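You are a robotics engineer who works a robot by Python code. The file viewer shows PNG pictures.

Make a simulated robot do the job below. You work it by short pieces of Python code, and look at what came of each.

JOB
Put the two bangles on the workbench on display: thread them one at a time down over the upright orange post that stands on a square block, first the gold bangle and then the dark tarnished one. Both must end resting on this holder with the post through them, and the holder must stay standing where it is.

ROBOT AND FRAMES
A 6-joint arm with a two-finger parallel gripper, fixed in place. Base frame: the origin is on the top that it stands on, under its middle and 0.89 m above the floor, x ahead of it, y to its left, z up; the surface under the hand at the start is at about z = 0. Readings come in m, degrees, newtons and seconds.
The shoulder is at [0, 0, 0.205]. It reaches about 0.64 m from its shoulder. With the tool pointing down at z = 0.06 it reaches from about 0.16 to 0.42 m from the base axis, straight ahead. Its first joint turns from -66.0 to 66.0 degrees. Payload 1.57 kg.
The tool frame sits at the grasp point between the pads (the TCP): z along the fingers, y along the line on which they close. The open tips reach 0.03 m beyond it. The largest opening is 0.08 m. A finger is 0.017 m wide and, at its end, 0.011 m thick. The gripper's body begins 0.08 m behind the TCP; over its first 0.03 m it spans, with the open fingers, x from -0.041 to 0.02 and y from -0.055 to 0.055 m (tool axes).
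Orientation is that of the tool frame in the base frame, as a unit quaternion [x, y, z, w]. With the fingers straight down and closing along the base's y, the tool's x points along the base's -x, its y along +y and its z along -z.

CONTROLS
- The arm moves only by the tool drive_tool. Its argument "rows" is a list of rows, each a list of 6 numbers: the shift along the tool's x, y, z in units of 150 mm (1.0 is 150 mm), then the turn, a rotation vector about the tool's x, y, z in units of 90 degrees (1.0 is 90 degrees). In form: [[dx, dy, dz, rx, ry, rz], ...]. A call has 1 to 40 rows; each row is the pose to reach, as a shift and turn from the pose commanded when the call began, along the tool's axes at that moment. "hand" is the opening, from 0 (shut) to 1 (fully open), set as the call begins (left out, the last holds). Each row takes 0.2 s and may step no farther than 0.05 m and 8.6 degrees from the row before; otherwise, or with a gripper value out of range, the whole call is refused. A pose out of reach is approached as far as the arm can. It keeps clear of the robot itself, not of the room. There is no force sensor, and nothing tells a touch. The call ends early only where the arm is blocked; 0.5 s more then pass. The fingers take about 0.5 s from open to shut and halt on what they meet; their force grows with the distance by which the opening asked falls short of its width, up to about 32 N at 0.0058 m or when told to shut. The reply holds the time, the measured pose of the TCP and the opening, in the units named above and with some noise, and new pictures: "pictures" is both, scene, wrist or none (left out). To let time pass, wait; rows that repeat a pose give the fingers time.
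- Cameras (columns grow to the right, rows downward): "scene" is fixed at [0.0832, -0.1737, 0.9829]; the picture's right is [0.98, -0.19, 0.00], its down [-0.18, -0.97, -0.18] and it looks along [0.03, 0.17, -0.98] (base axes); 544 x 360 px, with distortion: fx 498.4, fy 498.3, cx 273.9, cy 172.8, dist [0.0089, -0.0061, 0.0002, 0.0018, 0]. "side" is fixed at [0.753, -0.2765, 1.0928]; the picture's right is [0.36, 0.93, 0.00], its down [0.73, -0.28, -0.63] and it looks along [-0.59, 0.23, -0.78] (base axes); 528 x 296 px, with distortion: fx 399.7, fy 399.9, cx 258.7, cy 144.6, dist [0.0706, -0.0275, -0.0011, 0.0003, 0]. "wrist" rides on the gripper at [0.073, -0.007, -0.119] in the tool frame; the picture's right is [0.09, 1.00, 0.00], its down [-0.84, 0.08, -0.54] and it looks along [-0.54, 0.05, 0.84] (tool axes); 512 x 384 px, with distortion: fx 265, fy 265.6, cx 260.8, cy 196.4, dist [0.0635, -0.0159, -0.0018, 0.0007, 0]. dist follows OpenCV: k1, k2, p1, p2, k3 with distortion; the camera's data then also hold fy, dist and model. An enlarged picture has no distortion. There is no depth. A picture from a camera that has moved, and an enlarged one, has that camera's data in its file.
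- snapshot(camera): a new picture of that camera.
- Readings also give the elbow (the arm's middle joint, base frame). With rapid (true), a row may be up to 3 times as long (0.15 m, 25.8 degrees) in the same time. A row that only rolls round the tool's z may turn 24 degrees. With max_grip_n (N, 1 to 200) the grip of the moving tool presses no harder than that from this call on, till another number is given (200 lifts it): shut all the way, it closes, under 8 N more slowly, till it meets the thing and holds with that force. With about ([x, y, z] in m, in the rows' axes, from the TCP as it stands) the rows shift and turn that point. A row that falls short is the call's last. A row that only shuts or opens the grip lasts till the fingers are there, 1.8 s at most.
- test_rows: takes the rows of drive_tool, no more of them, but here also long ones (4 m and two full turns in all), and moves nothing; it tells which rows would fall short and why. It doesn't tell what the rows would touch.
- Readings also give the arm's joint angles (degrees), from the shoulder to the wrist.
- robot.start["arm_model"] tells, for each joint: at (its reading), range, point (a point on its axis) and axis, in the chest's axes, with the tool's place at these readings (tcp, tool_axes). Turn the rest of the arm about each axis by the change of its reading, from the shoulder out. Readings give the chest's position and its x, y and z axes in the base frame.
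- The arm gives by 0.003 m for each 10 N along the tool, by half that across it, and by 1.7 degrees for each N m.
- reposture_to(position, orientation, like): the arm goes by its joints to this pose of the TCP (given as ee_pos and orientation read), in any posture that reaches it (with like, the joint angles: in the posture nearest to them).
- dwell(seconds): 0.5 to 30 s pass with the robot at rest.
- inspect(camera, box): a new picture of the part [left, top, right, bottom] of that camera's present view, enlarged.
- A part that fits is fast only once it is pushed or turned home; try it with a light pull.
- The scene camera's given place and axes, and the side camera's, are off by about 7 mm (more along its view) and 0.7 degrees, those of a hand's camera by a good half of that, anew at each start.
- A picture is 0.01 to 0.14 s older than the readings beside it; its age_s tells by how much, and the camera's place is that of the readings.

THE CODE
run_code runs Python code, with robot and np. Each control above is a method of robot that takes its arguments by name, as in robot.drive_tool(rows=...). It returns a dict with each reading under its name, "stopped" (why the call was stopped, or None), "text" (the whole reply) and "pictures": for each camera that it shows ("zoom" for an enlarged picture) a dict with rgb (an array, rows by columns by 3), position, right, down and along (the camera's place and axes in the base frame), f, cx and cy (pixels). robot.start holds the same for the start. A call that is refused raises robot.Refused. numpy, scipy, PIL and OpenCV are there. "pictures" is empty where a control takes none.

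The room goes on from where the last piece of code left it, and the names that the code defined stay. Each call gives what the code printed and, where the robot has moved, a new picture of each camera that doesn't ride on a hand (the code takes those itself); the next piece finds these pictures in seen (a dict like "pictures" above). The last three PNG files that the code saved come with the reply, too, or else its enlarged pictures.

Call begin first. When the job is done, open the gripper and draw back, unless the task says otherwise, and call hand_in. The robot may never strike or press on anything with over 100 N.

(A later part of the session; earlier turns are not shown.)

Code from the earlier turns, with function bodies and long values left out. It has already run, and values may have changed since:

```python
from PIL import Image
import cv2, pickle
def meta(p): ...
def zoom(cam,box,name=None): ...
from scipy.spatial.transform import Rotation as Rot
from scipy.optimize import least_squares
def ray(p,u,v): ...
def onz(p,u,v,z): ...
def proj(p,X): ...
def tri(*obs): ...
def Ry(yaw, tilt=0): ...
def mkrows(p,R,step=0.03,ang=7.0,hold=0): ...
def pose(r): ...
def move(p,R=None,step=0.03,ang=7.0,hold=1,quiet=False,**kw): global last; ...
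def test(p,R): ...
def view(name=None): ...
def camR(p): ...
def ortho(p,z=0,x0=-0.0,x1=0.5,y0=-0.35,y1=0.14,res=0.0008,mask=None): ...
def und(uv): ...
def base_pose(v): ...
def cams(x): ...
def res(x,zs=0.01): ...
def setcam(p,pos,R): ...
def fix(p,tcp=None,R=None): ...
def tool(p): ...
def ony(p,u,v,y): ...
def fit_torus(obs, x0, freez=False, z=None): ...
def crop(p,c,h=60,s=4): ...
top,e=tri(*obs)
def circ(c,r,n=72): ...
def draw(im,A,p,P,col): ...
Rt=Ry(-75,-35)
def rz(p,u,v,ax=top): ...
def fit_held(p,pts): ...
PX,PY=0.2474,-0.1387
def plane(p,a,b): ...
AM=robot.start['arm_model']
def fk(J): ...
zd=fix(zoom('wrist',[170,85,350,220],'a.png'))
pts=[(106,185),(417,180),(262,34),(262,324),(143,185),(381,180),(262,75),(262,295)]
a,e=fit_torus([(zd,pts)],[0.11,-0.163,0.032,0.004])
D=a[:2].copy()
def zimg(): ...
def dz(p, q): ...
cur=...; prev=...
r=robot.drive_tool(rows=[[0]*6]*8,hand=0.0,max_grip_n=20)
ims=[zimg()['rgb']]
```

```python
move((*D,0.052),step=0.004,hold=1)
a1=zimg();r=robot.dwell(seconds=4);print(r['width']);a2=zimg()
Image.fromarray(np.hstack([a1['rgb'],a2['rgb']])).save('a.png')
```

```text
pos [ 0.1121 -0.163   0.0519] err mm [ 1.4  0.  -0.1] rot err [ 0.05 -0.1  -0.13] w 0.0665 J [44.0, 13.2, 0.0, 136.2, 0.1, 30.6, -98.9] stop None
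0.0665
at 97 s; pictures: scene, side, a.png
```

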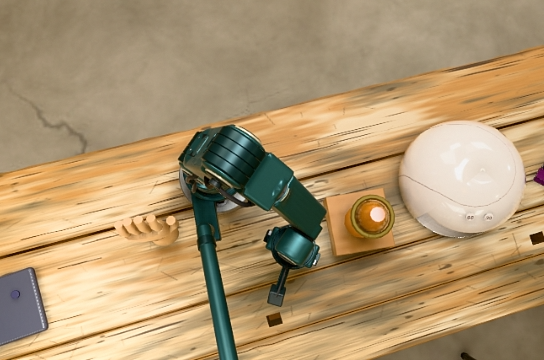

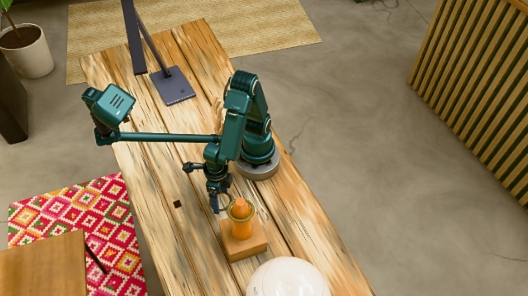

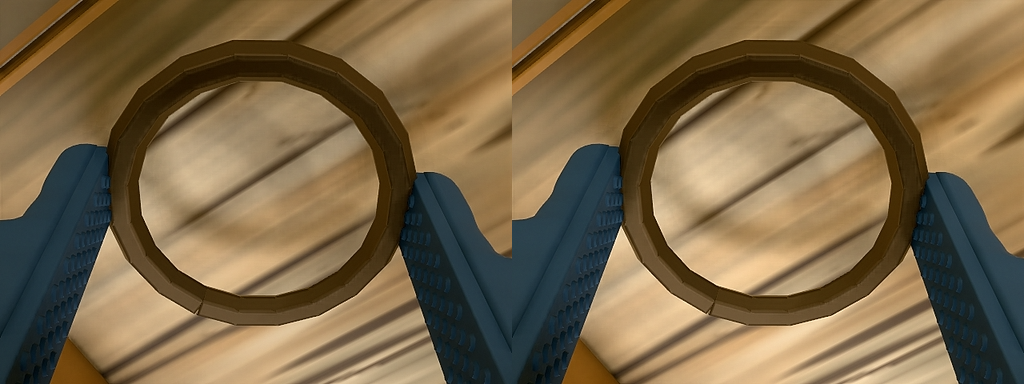

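```python
move((*D,0.275),step=0.01,hold=1)
a1=zimg()
move((PX,PY,0.275),Ry(0),step=0.008,ang=3.5,hold=2)
zo=fix(zimg());print(proj(zo,top))
Image.fromarray(np.hstack([a1['rgb'],zo['rgb']])).save('a.png')
```

```text
pos [ 0.1101 -0.1618  0.2753] err mm [-0.6  1.2  0.3] rot err [ 0.05 -0.1  -0.13] w 0.0665 J [44.3, -4.4, 0.0, 84.5, 0.1, 99.9, -99.1] stop None
pos [ 0.2469 -0.1388  0.2749] err mm [-0.5 -0.1 -0.1] rot err [-0.11 -0.23 -0.11] w 0.0665 J [21.1, 20.6, 0.0, 52.1, -0.1, 107.0, -21.1] stop None
[[260.5282 148.3934]]
at 107 s; pictures: scene, side, a.png
```

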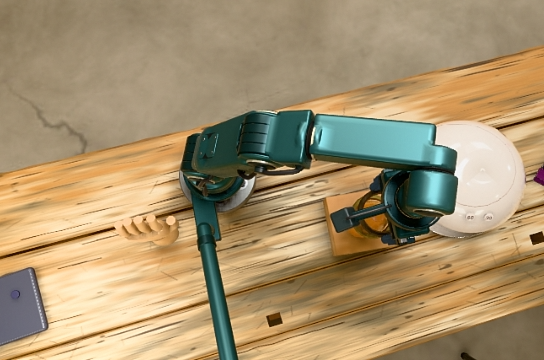

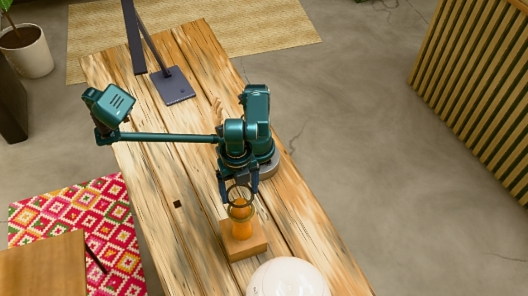

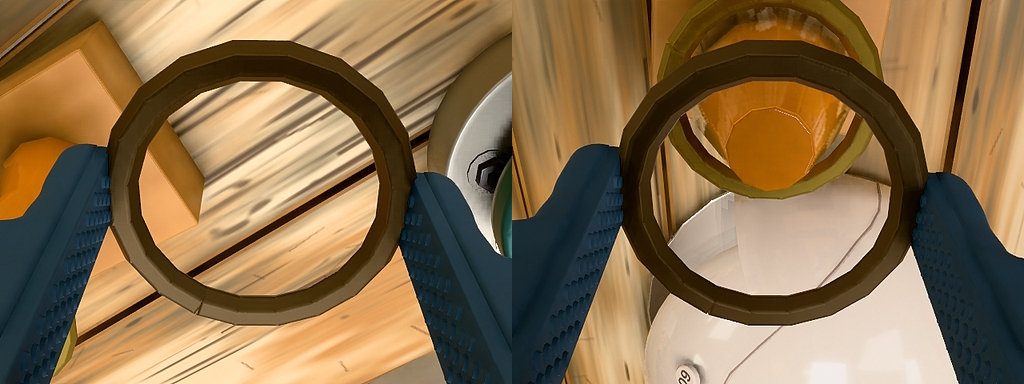

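```python
move((PX,PY,0.225),step=0.006,hold=1)
ims=[]
for zt in (0.216,0.2135,0.212):
    move((PX,PY,zt),step=0.002,hold=3);f_=fk(last['joint angles']);print(f_)
    zo=fix(robot.inspect(camera='wrist',box=[170,95,355,265])['pictures']['zoom']);ims.append(zo['rgb']);print(proj(zo,top))
    if f_[2]-zt>0.0012:break
Image.fromarray(np.hstack(ims)).save('a.png')
zoom('side',[220,185,262,228],'b.png');
```

```text
pos [ 0.2472 -0.1402  0.2254] err mm [-0.2 -1.5  0.4] rot err [-0.23 -0.11 -0.11] w 0.0665 J [21.1, 16.4, 0.0, 73.8, -0.1, 89.6, -21.0] stop None
pos [ 0.2482 -0.138   0.2165] err mm [0.8 0.7 0.5] rot err [-0.11 -0.11 -0.11] w 0.0665 J [21.1, 16.2, 0.0, 76.6, -0.1, 87.0, -21.0] stop None
[ 0.2472 -0.1391  0.2164]
[[255.8281 224.4887]]
pos [ 0.2473 -0.1382  0.2145] err mm [-0.1  0.5  1. ] rot err [-0.23 -0.11 -0.11] w 0.0665 J [21.1, 16.2, 0.0, 77.3, -0.1, 86.4, -21.0] stop None
[ 0.247 -0.139  0.214]
[[255.91   230.6741]]
pos [ 0.2466 -0.1384  0.2123] err mm [-0.8  0.3  0.3] rot err [-0.11 -0.11 -0.11] w 0.0665 J [21.1, 16.2, 0.0, 77.9, -0.1, 85.7, -21.0] stop None
[ 0.2474 -0.1392  0.212 ]
[[255.9604 234.4816]]
side [220, 185, 262, 228] (296, 528, 3) {'position': array([ 0.753 , -0.2765,  1.0928]), 'right': array([0.357 , 0.9341, 0.    ]), 'down': array([ 0.7252, -0.2772, -0.6303]), 'along': array([-0.5887,  0.225 , -0.7764]), 'f': 2768.8, 'cx': 386.4, 'cy': -279.8, 'age_s': 0.034}
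at 112 s; pictures: scene, side, a.png, b.png
```

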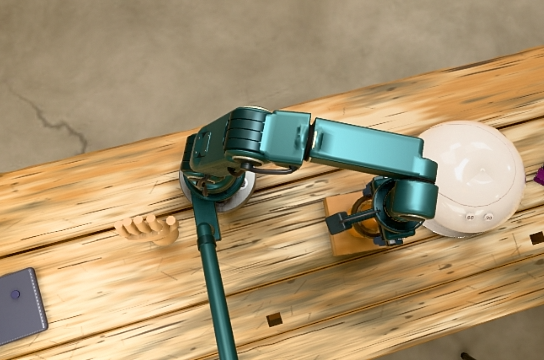

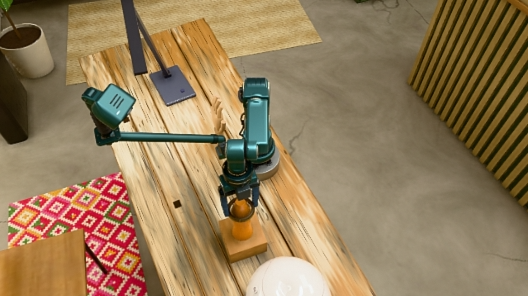

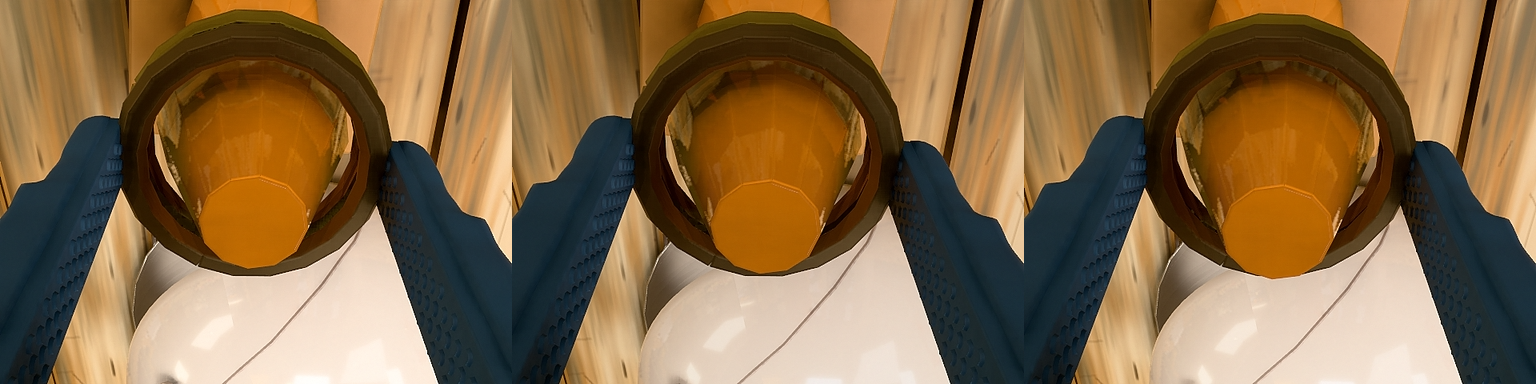

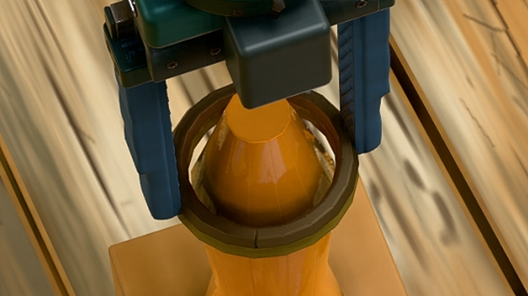

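```python
for zt in (0.211,0.210,0.209):
    move((PX,PY,zt),step=0.002,hold=3,quiet=True);f_=fk(last['joint angles']);print(zt,f_)
    if f_[2]-zt>0.0007:break
a1=robot.inspect(camera='wrist',box=[170,95,355,265])['pictures']['zoom']
r=robot.drive_tool(rows=[[0]*6]*6,hand=1.0);print(r['width'])
a2=robot.inspect(camera='wrist',box=[170,95,355,265])['pictures']['zoom']
Image.fromarray(np.hstack([a1['rgb'],a2['rgb']])).save('a.png')
zoom('side',[220,185,262,228],'b.png');
```

```text
0.211 [ 0.2471 -0.1391  0.2118]
0.08
side [220, 185, 262, 228] (296, 528, 3) {'position': array([ 0.753 , -0.2765,  1.0928]), 'right': array([0.357 , 0.9341, 0.    ]), 'down': array([ 0.7252, -0.2772, -0.6303]), 'along': array([-0.5887,  0.225 , -0.7764]), 'f': 2768.8, 'cx': 386.4, 'cy': -279.8, 'age_s': 0.046}
at 115 s; pictures: scene, side, a.png, b.png
```

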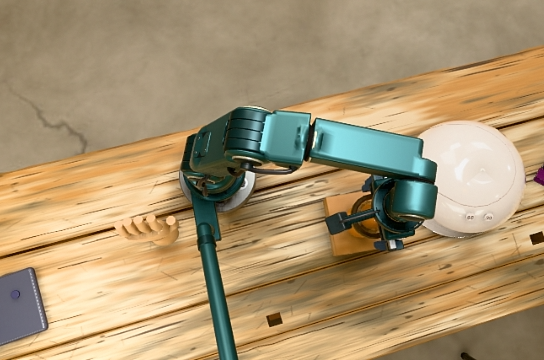

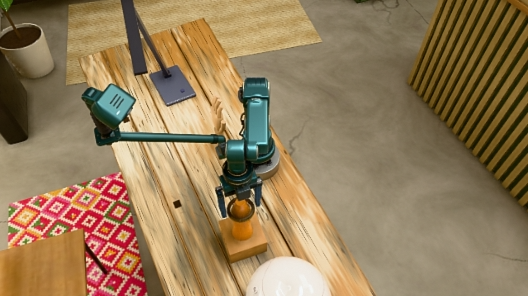

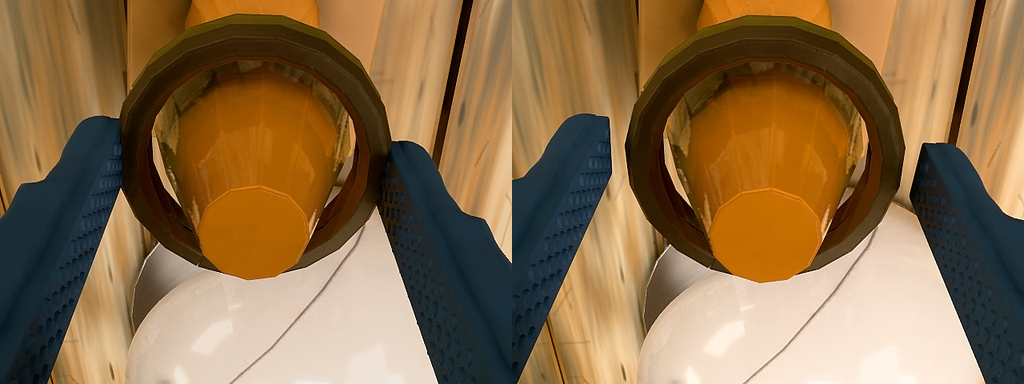

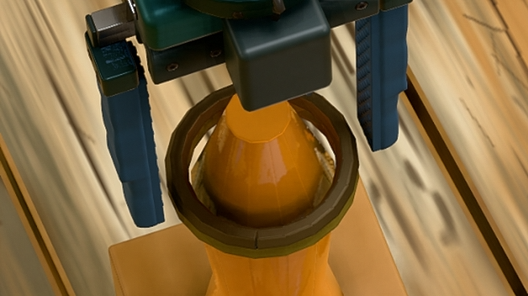

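```python
move((PX,PY,0.235),step=0.006,hold=0)
move((PX,PY,0.28),step=0.015,hold=1)
move((0.21,0.03,0.28),Ry(-30),step=0.025)
move((0.21,0.0,0.185),Rt,ang=6)
robot.dwell(seconds=5)
zf=fix(zoom('wrist',[170,130,370,310],'a.png'))
zoom('scene',[315,180,410,262],'b.png');zoom('side',[205,190,280,268],'c.png');
```

```text
pos [ 0.2479 -0.1397  0.2357] err mm [ 0.5 -1.   0.7] rot err [-0.23 -0.23 -0.11] w 0.08 J [21.1, 16.8, 0.0, 70.3, -0.1, 92.7, -21.1] stop None
pos [ 0.2473 -0.1394  0.2796] err mm [-0.1 -0.7 -0.4] rot err [-0.23 -0.23 -0.11] w 0.08 J [20.9, 21.6, 0.0, 49.1, -0.1, 109.1, -20.9] stop None
pos [0.2101 0.0302 0.2798] err mm [ 0.1  0.2 -0.2] rot err [-0.11  0.03 -0.02] w 0.08 J [-19.0, 0.2, 0.0, 78.0, 0.0, 101.8, 49.0] stop None
pos [0.2099 0.0006 0.1845] err mm [-0.1  0.6 -0.5] rot err [-0.08 -0.26  0.16] w 0.08 J [-43.2, 0.6, 0.0, 123.7, -31.6, 76.2, 131.5] stop None
wrist [170, 130, 370, 310] (384, 512, 3) {'position': array([0.1683, 0.1235, 0.2407]), 'right': array([ 0.9416,  0.3331, -0.0514]), 'down': array([ 0.1714, -0.3416,  0.9241]), 'along': array([ 0.2902, -0.8788, -0.3787]), 'f': 570.8, 'cx': 236.8, 'cy': 141.9, 'age_s': 0.036}
scene [315, 180, 410, 262] (358, 544, 3) {'position': array([ 0.0832, -0.1737,  0.9829]), 'right': array([ 0.9826, -0.1857,  0.    ]), 'down': array([-0.1828, -0.9672, -0.1765]), 'along': array([ 0.0328,  0.1734, -0.9843]), 'f': 2177.5, 'cx': -114.5, 'cy': -31.4, 'age_s': 0.026}
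side [205, 190, 280, 268] (296, 528, 3) {'position': array([ 0.753 , -0.2765,  1.0928]), 'right': array([0.357 , 0.9341, 0.    ]), 'down': array([ 0.7252, -0.2772, -0.6303]), 'along': array([-0.5887,  0.225 , -0.7764]), 'f': 1530.1, 'cx': 325.7, 'cy': -173.5, 'age_s': 0.052}
at 127 s; pictures: scene, side, a.png, b.png, c.png
```

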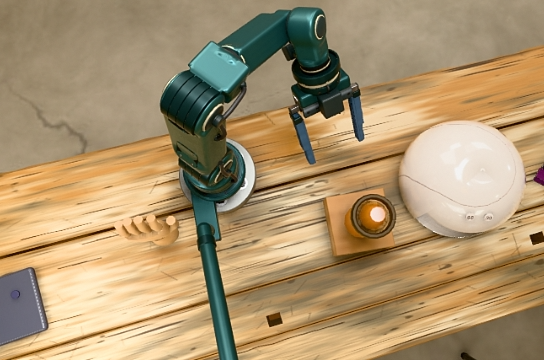

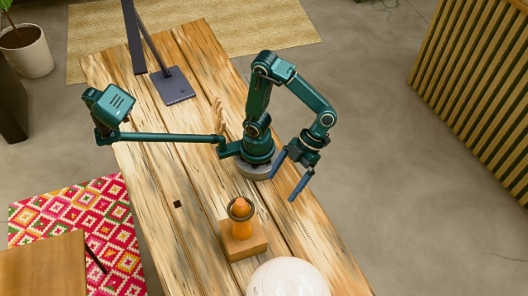

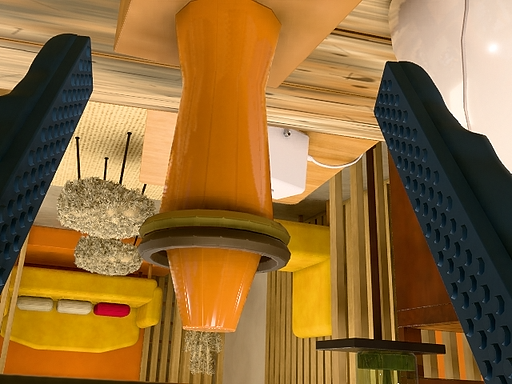

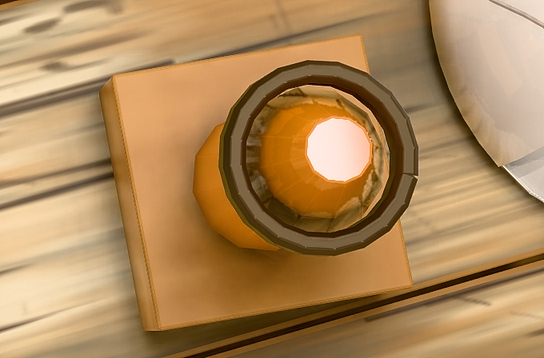

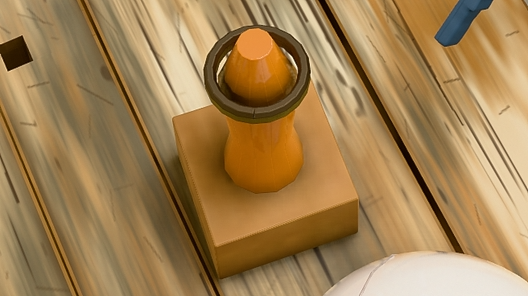

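Request:
hand_in()

```text
Handed in.
```

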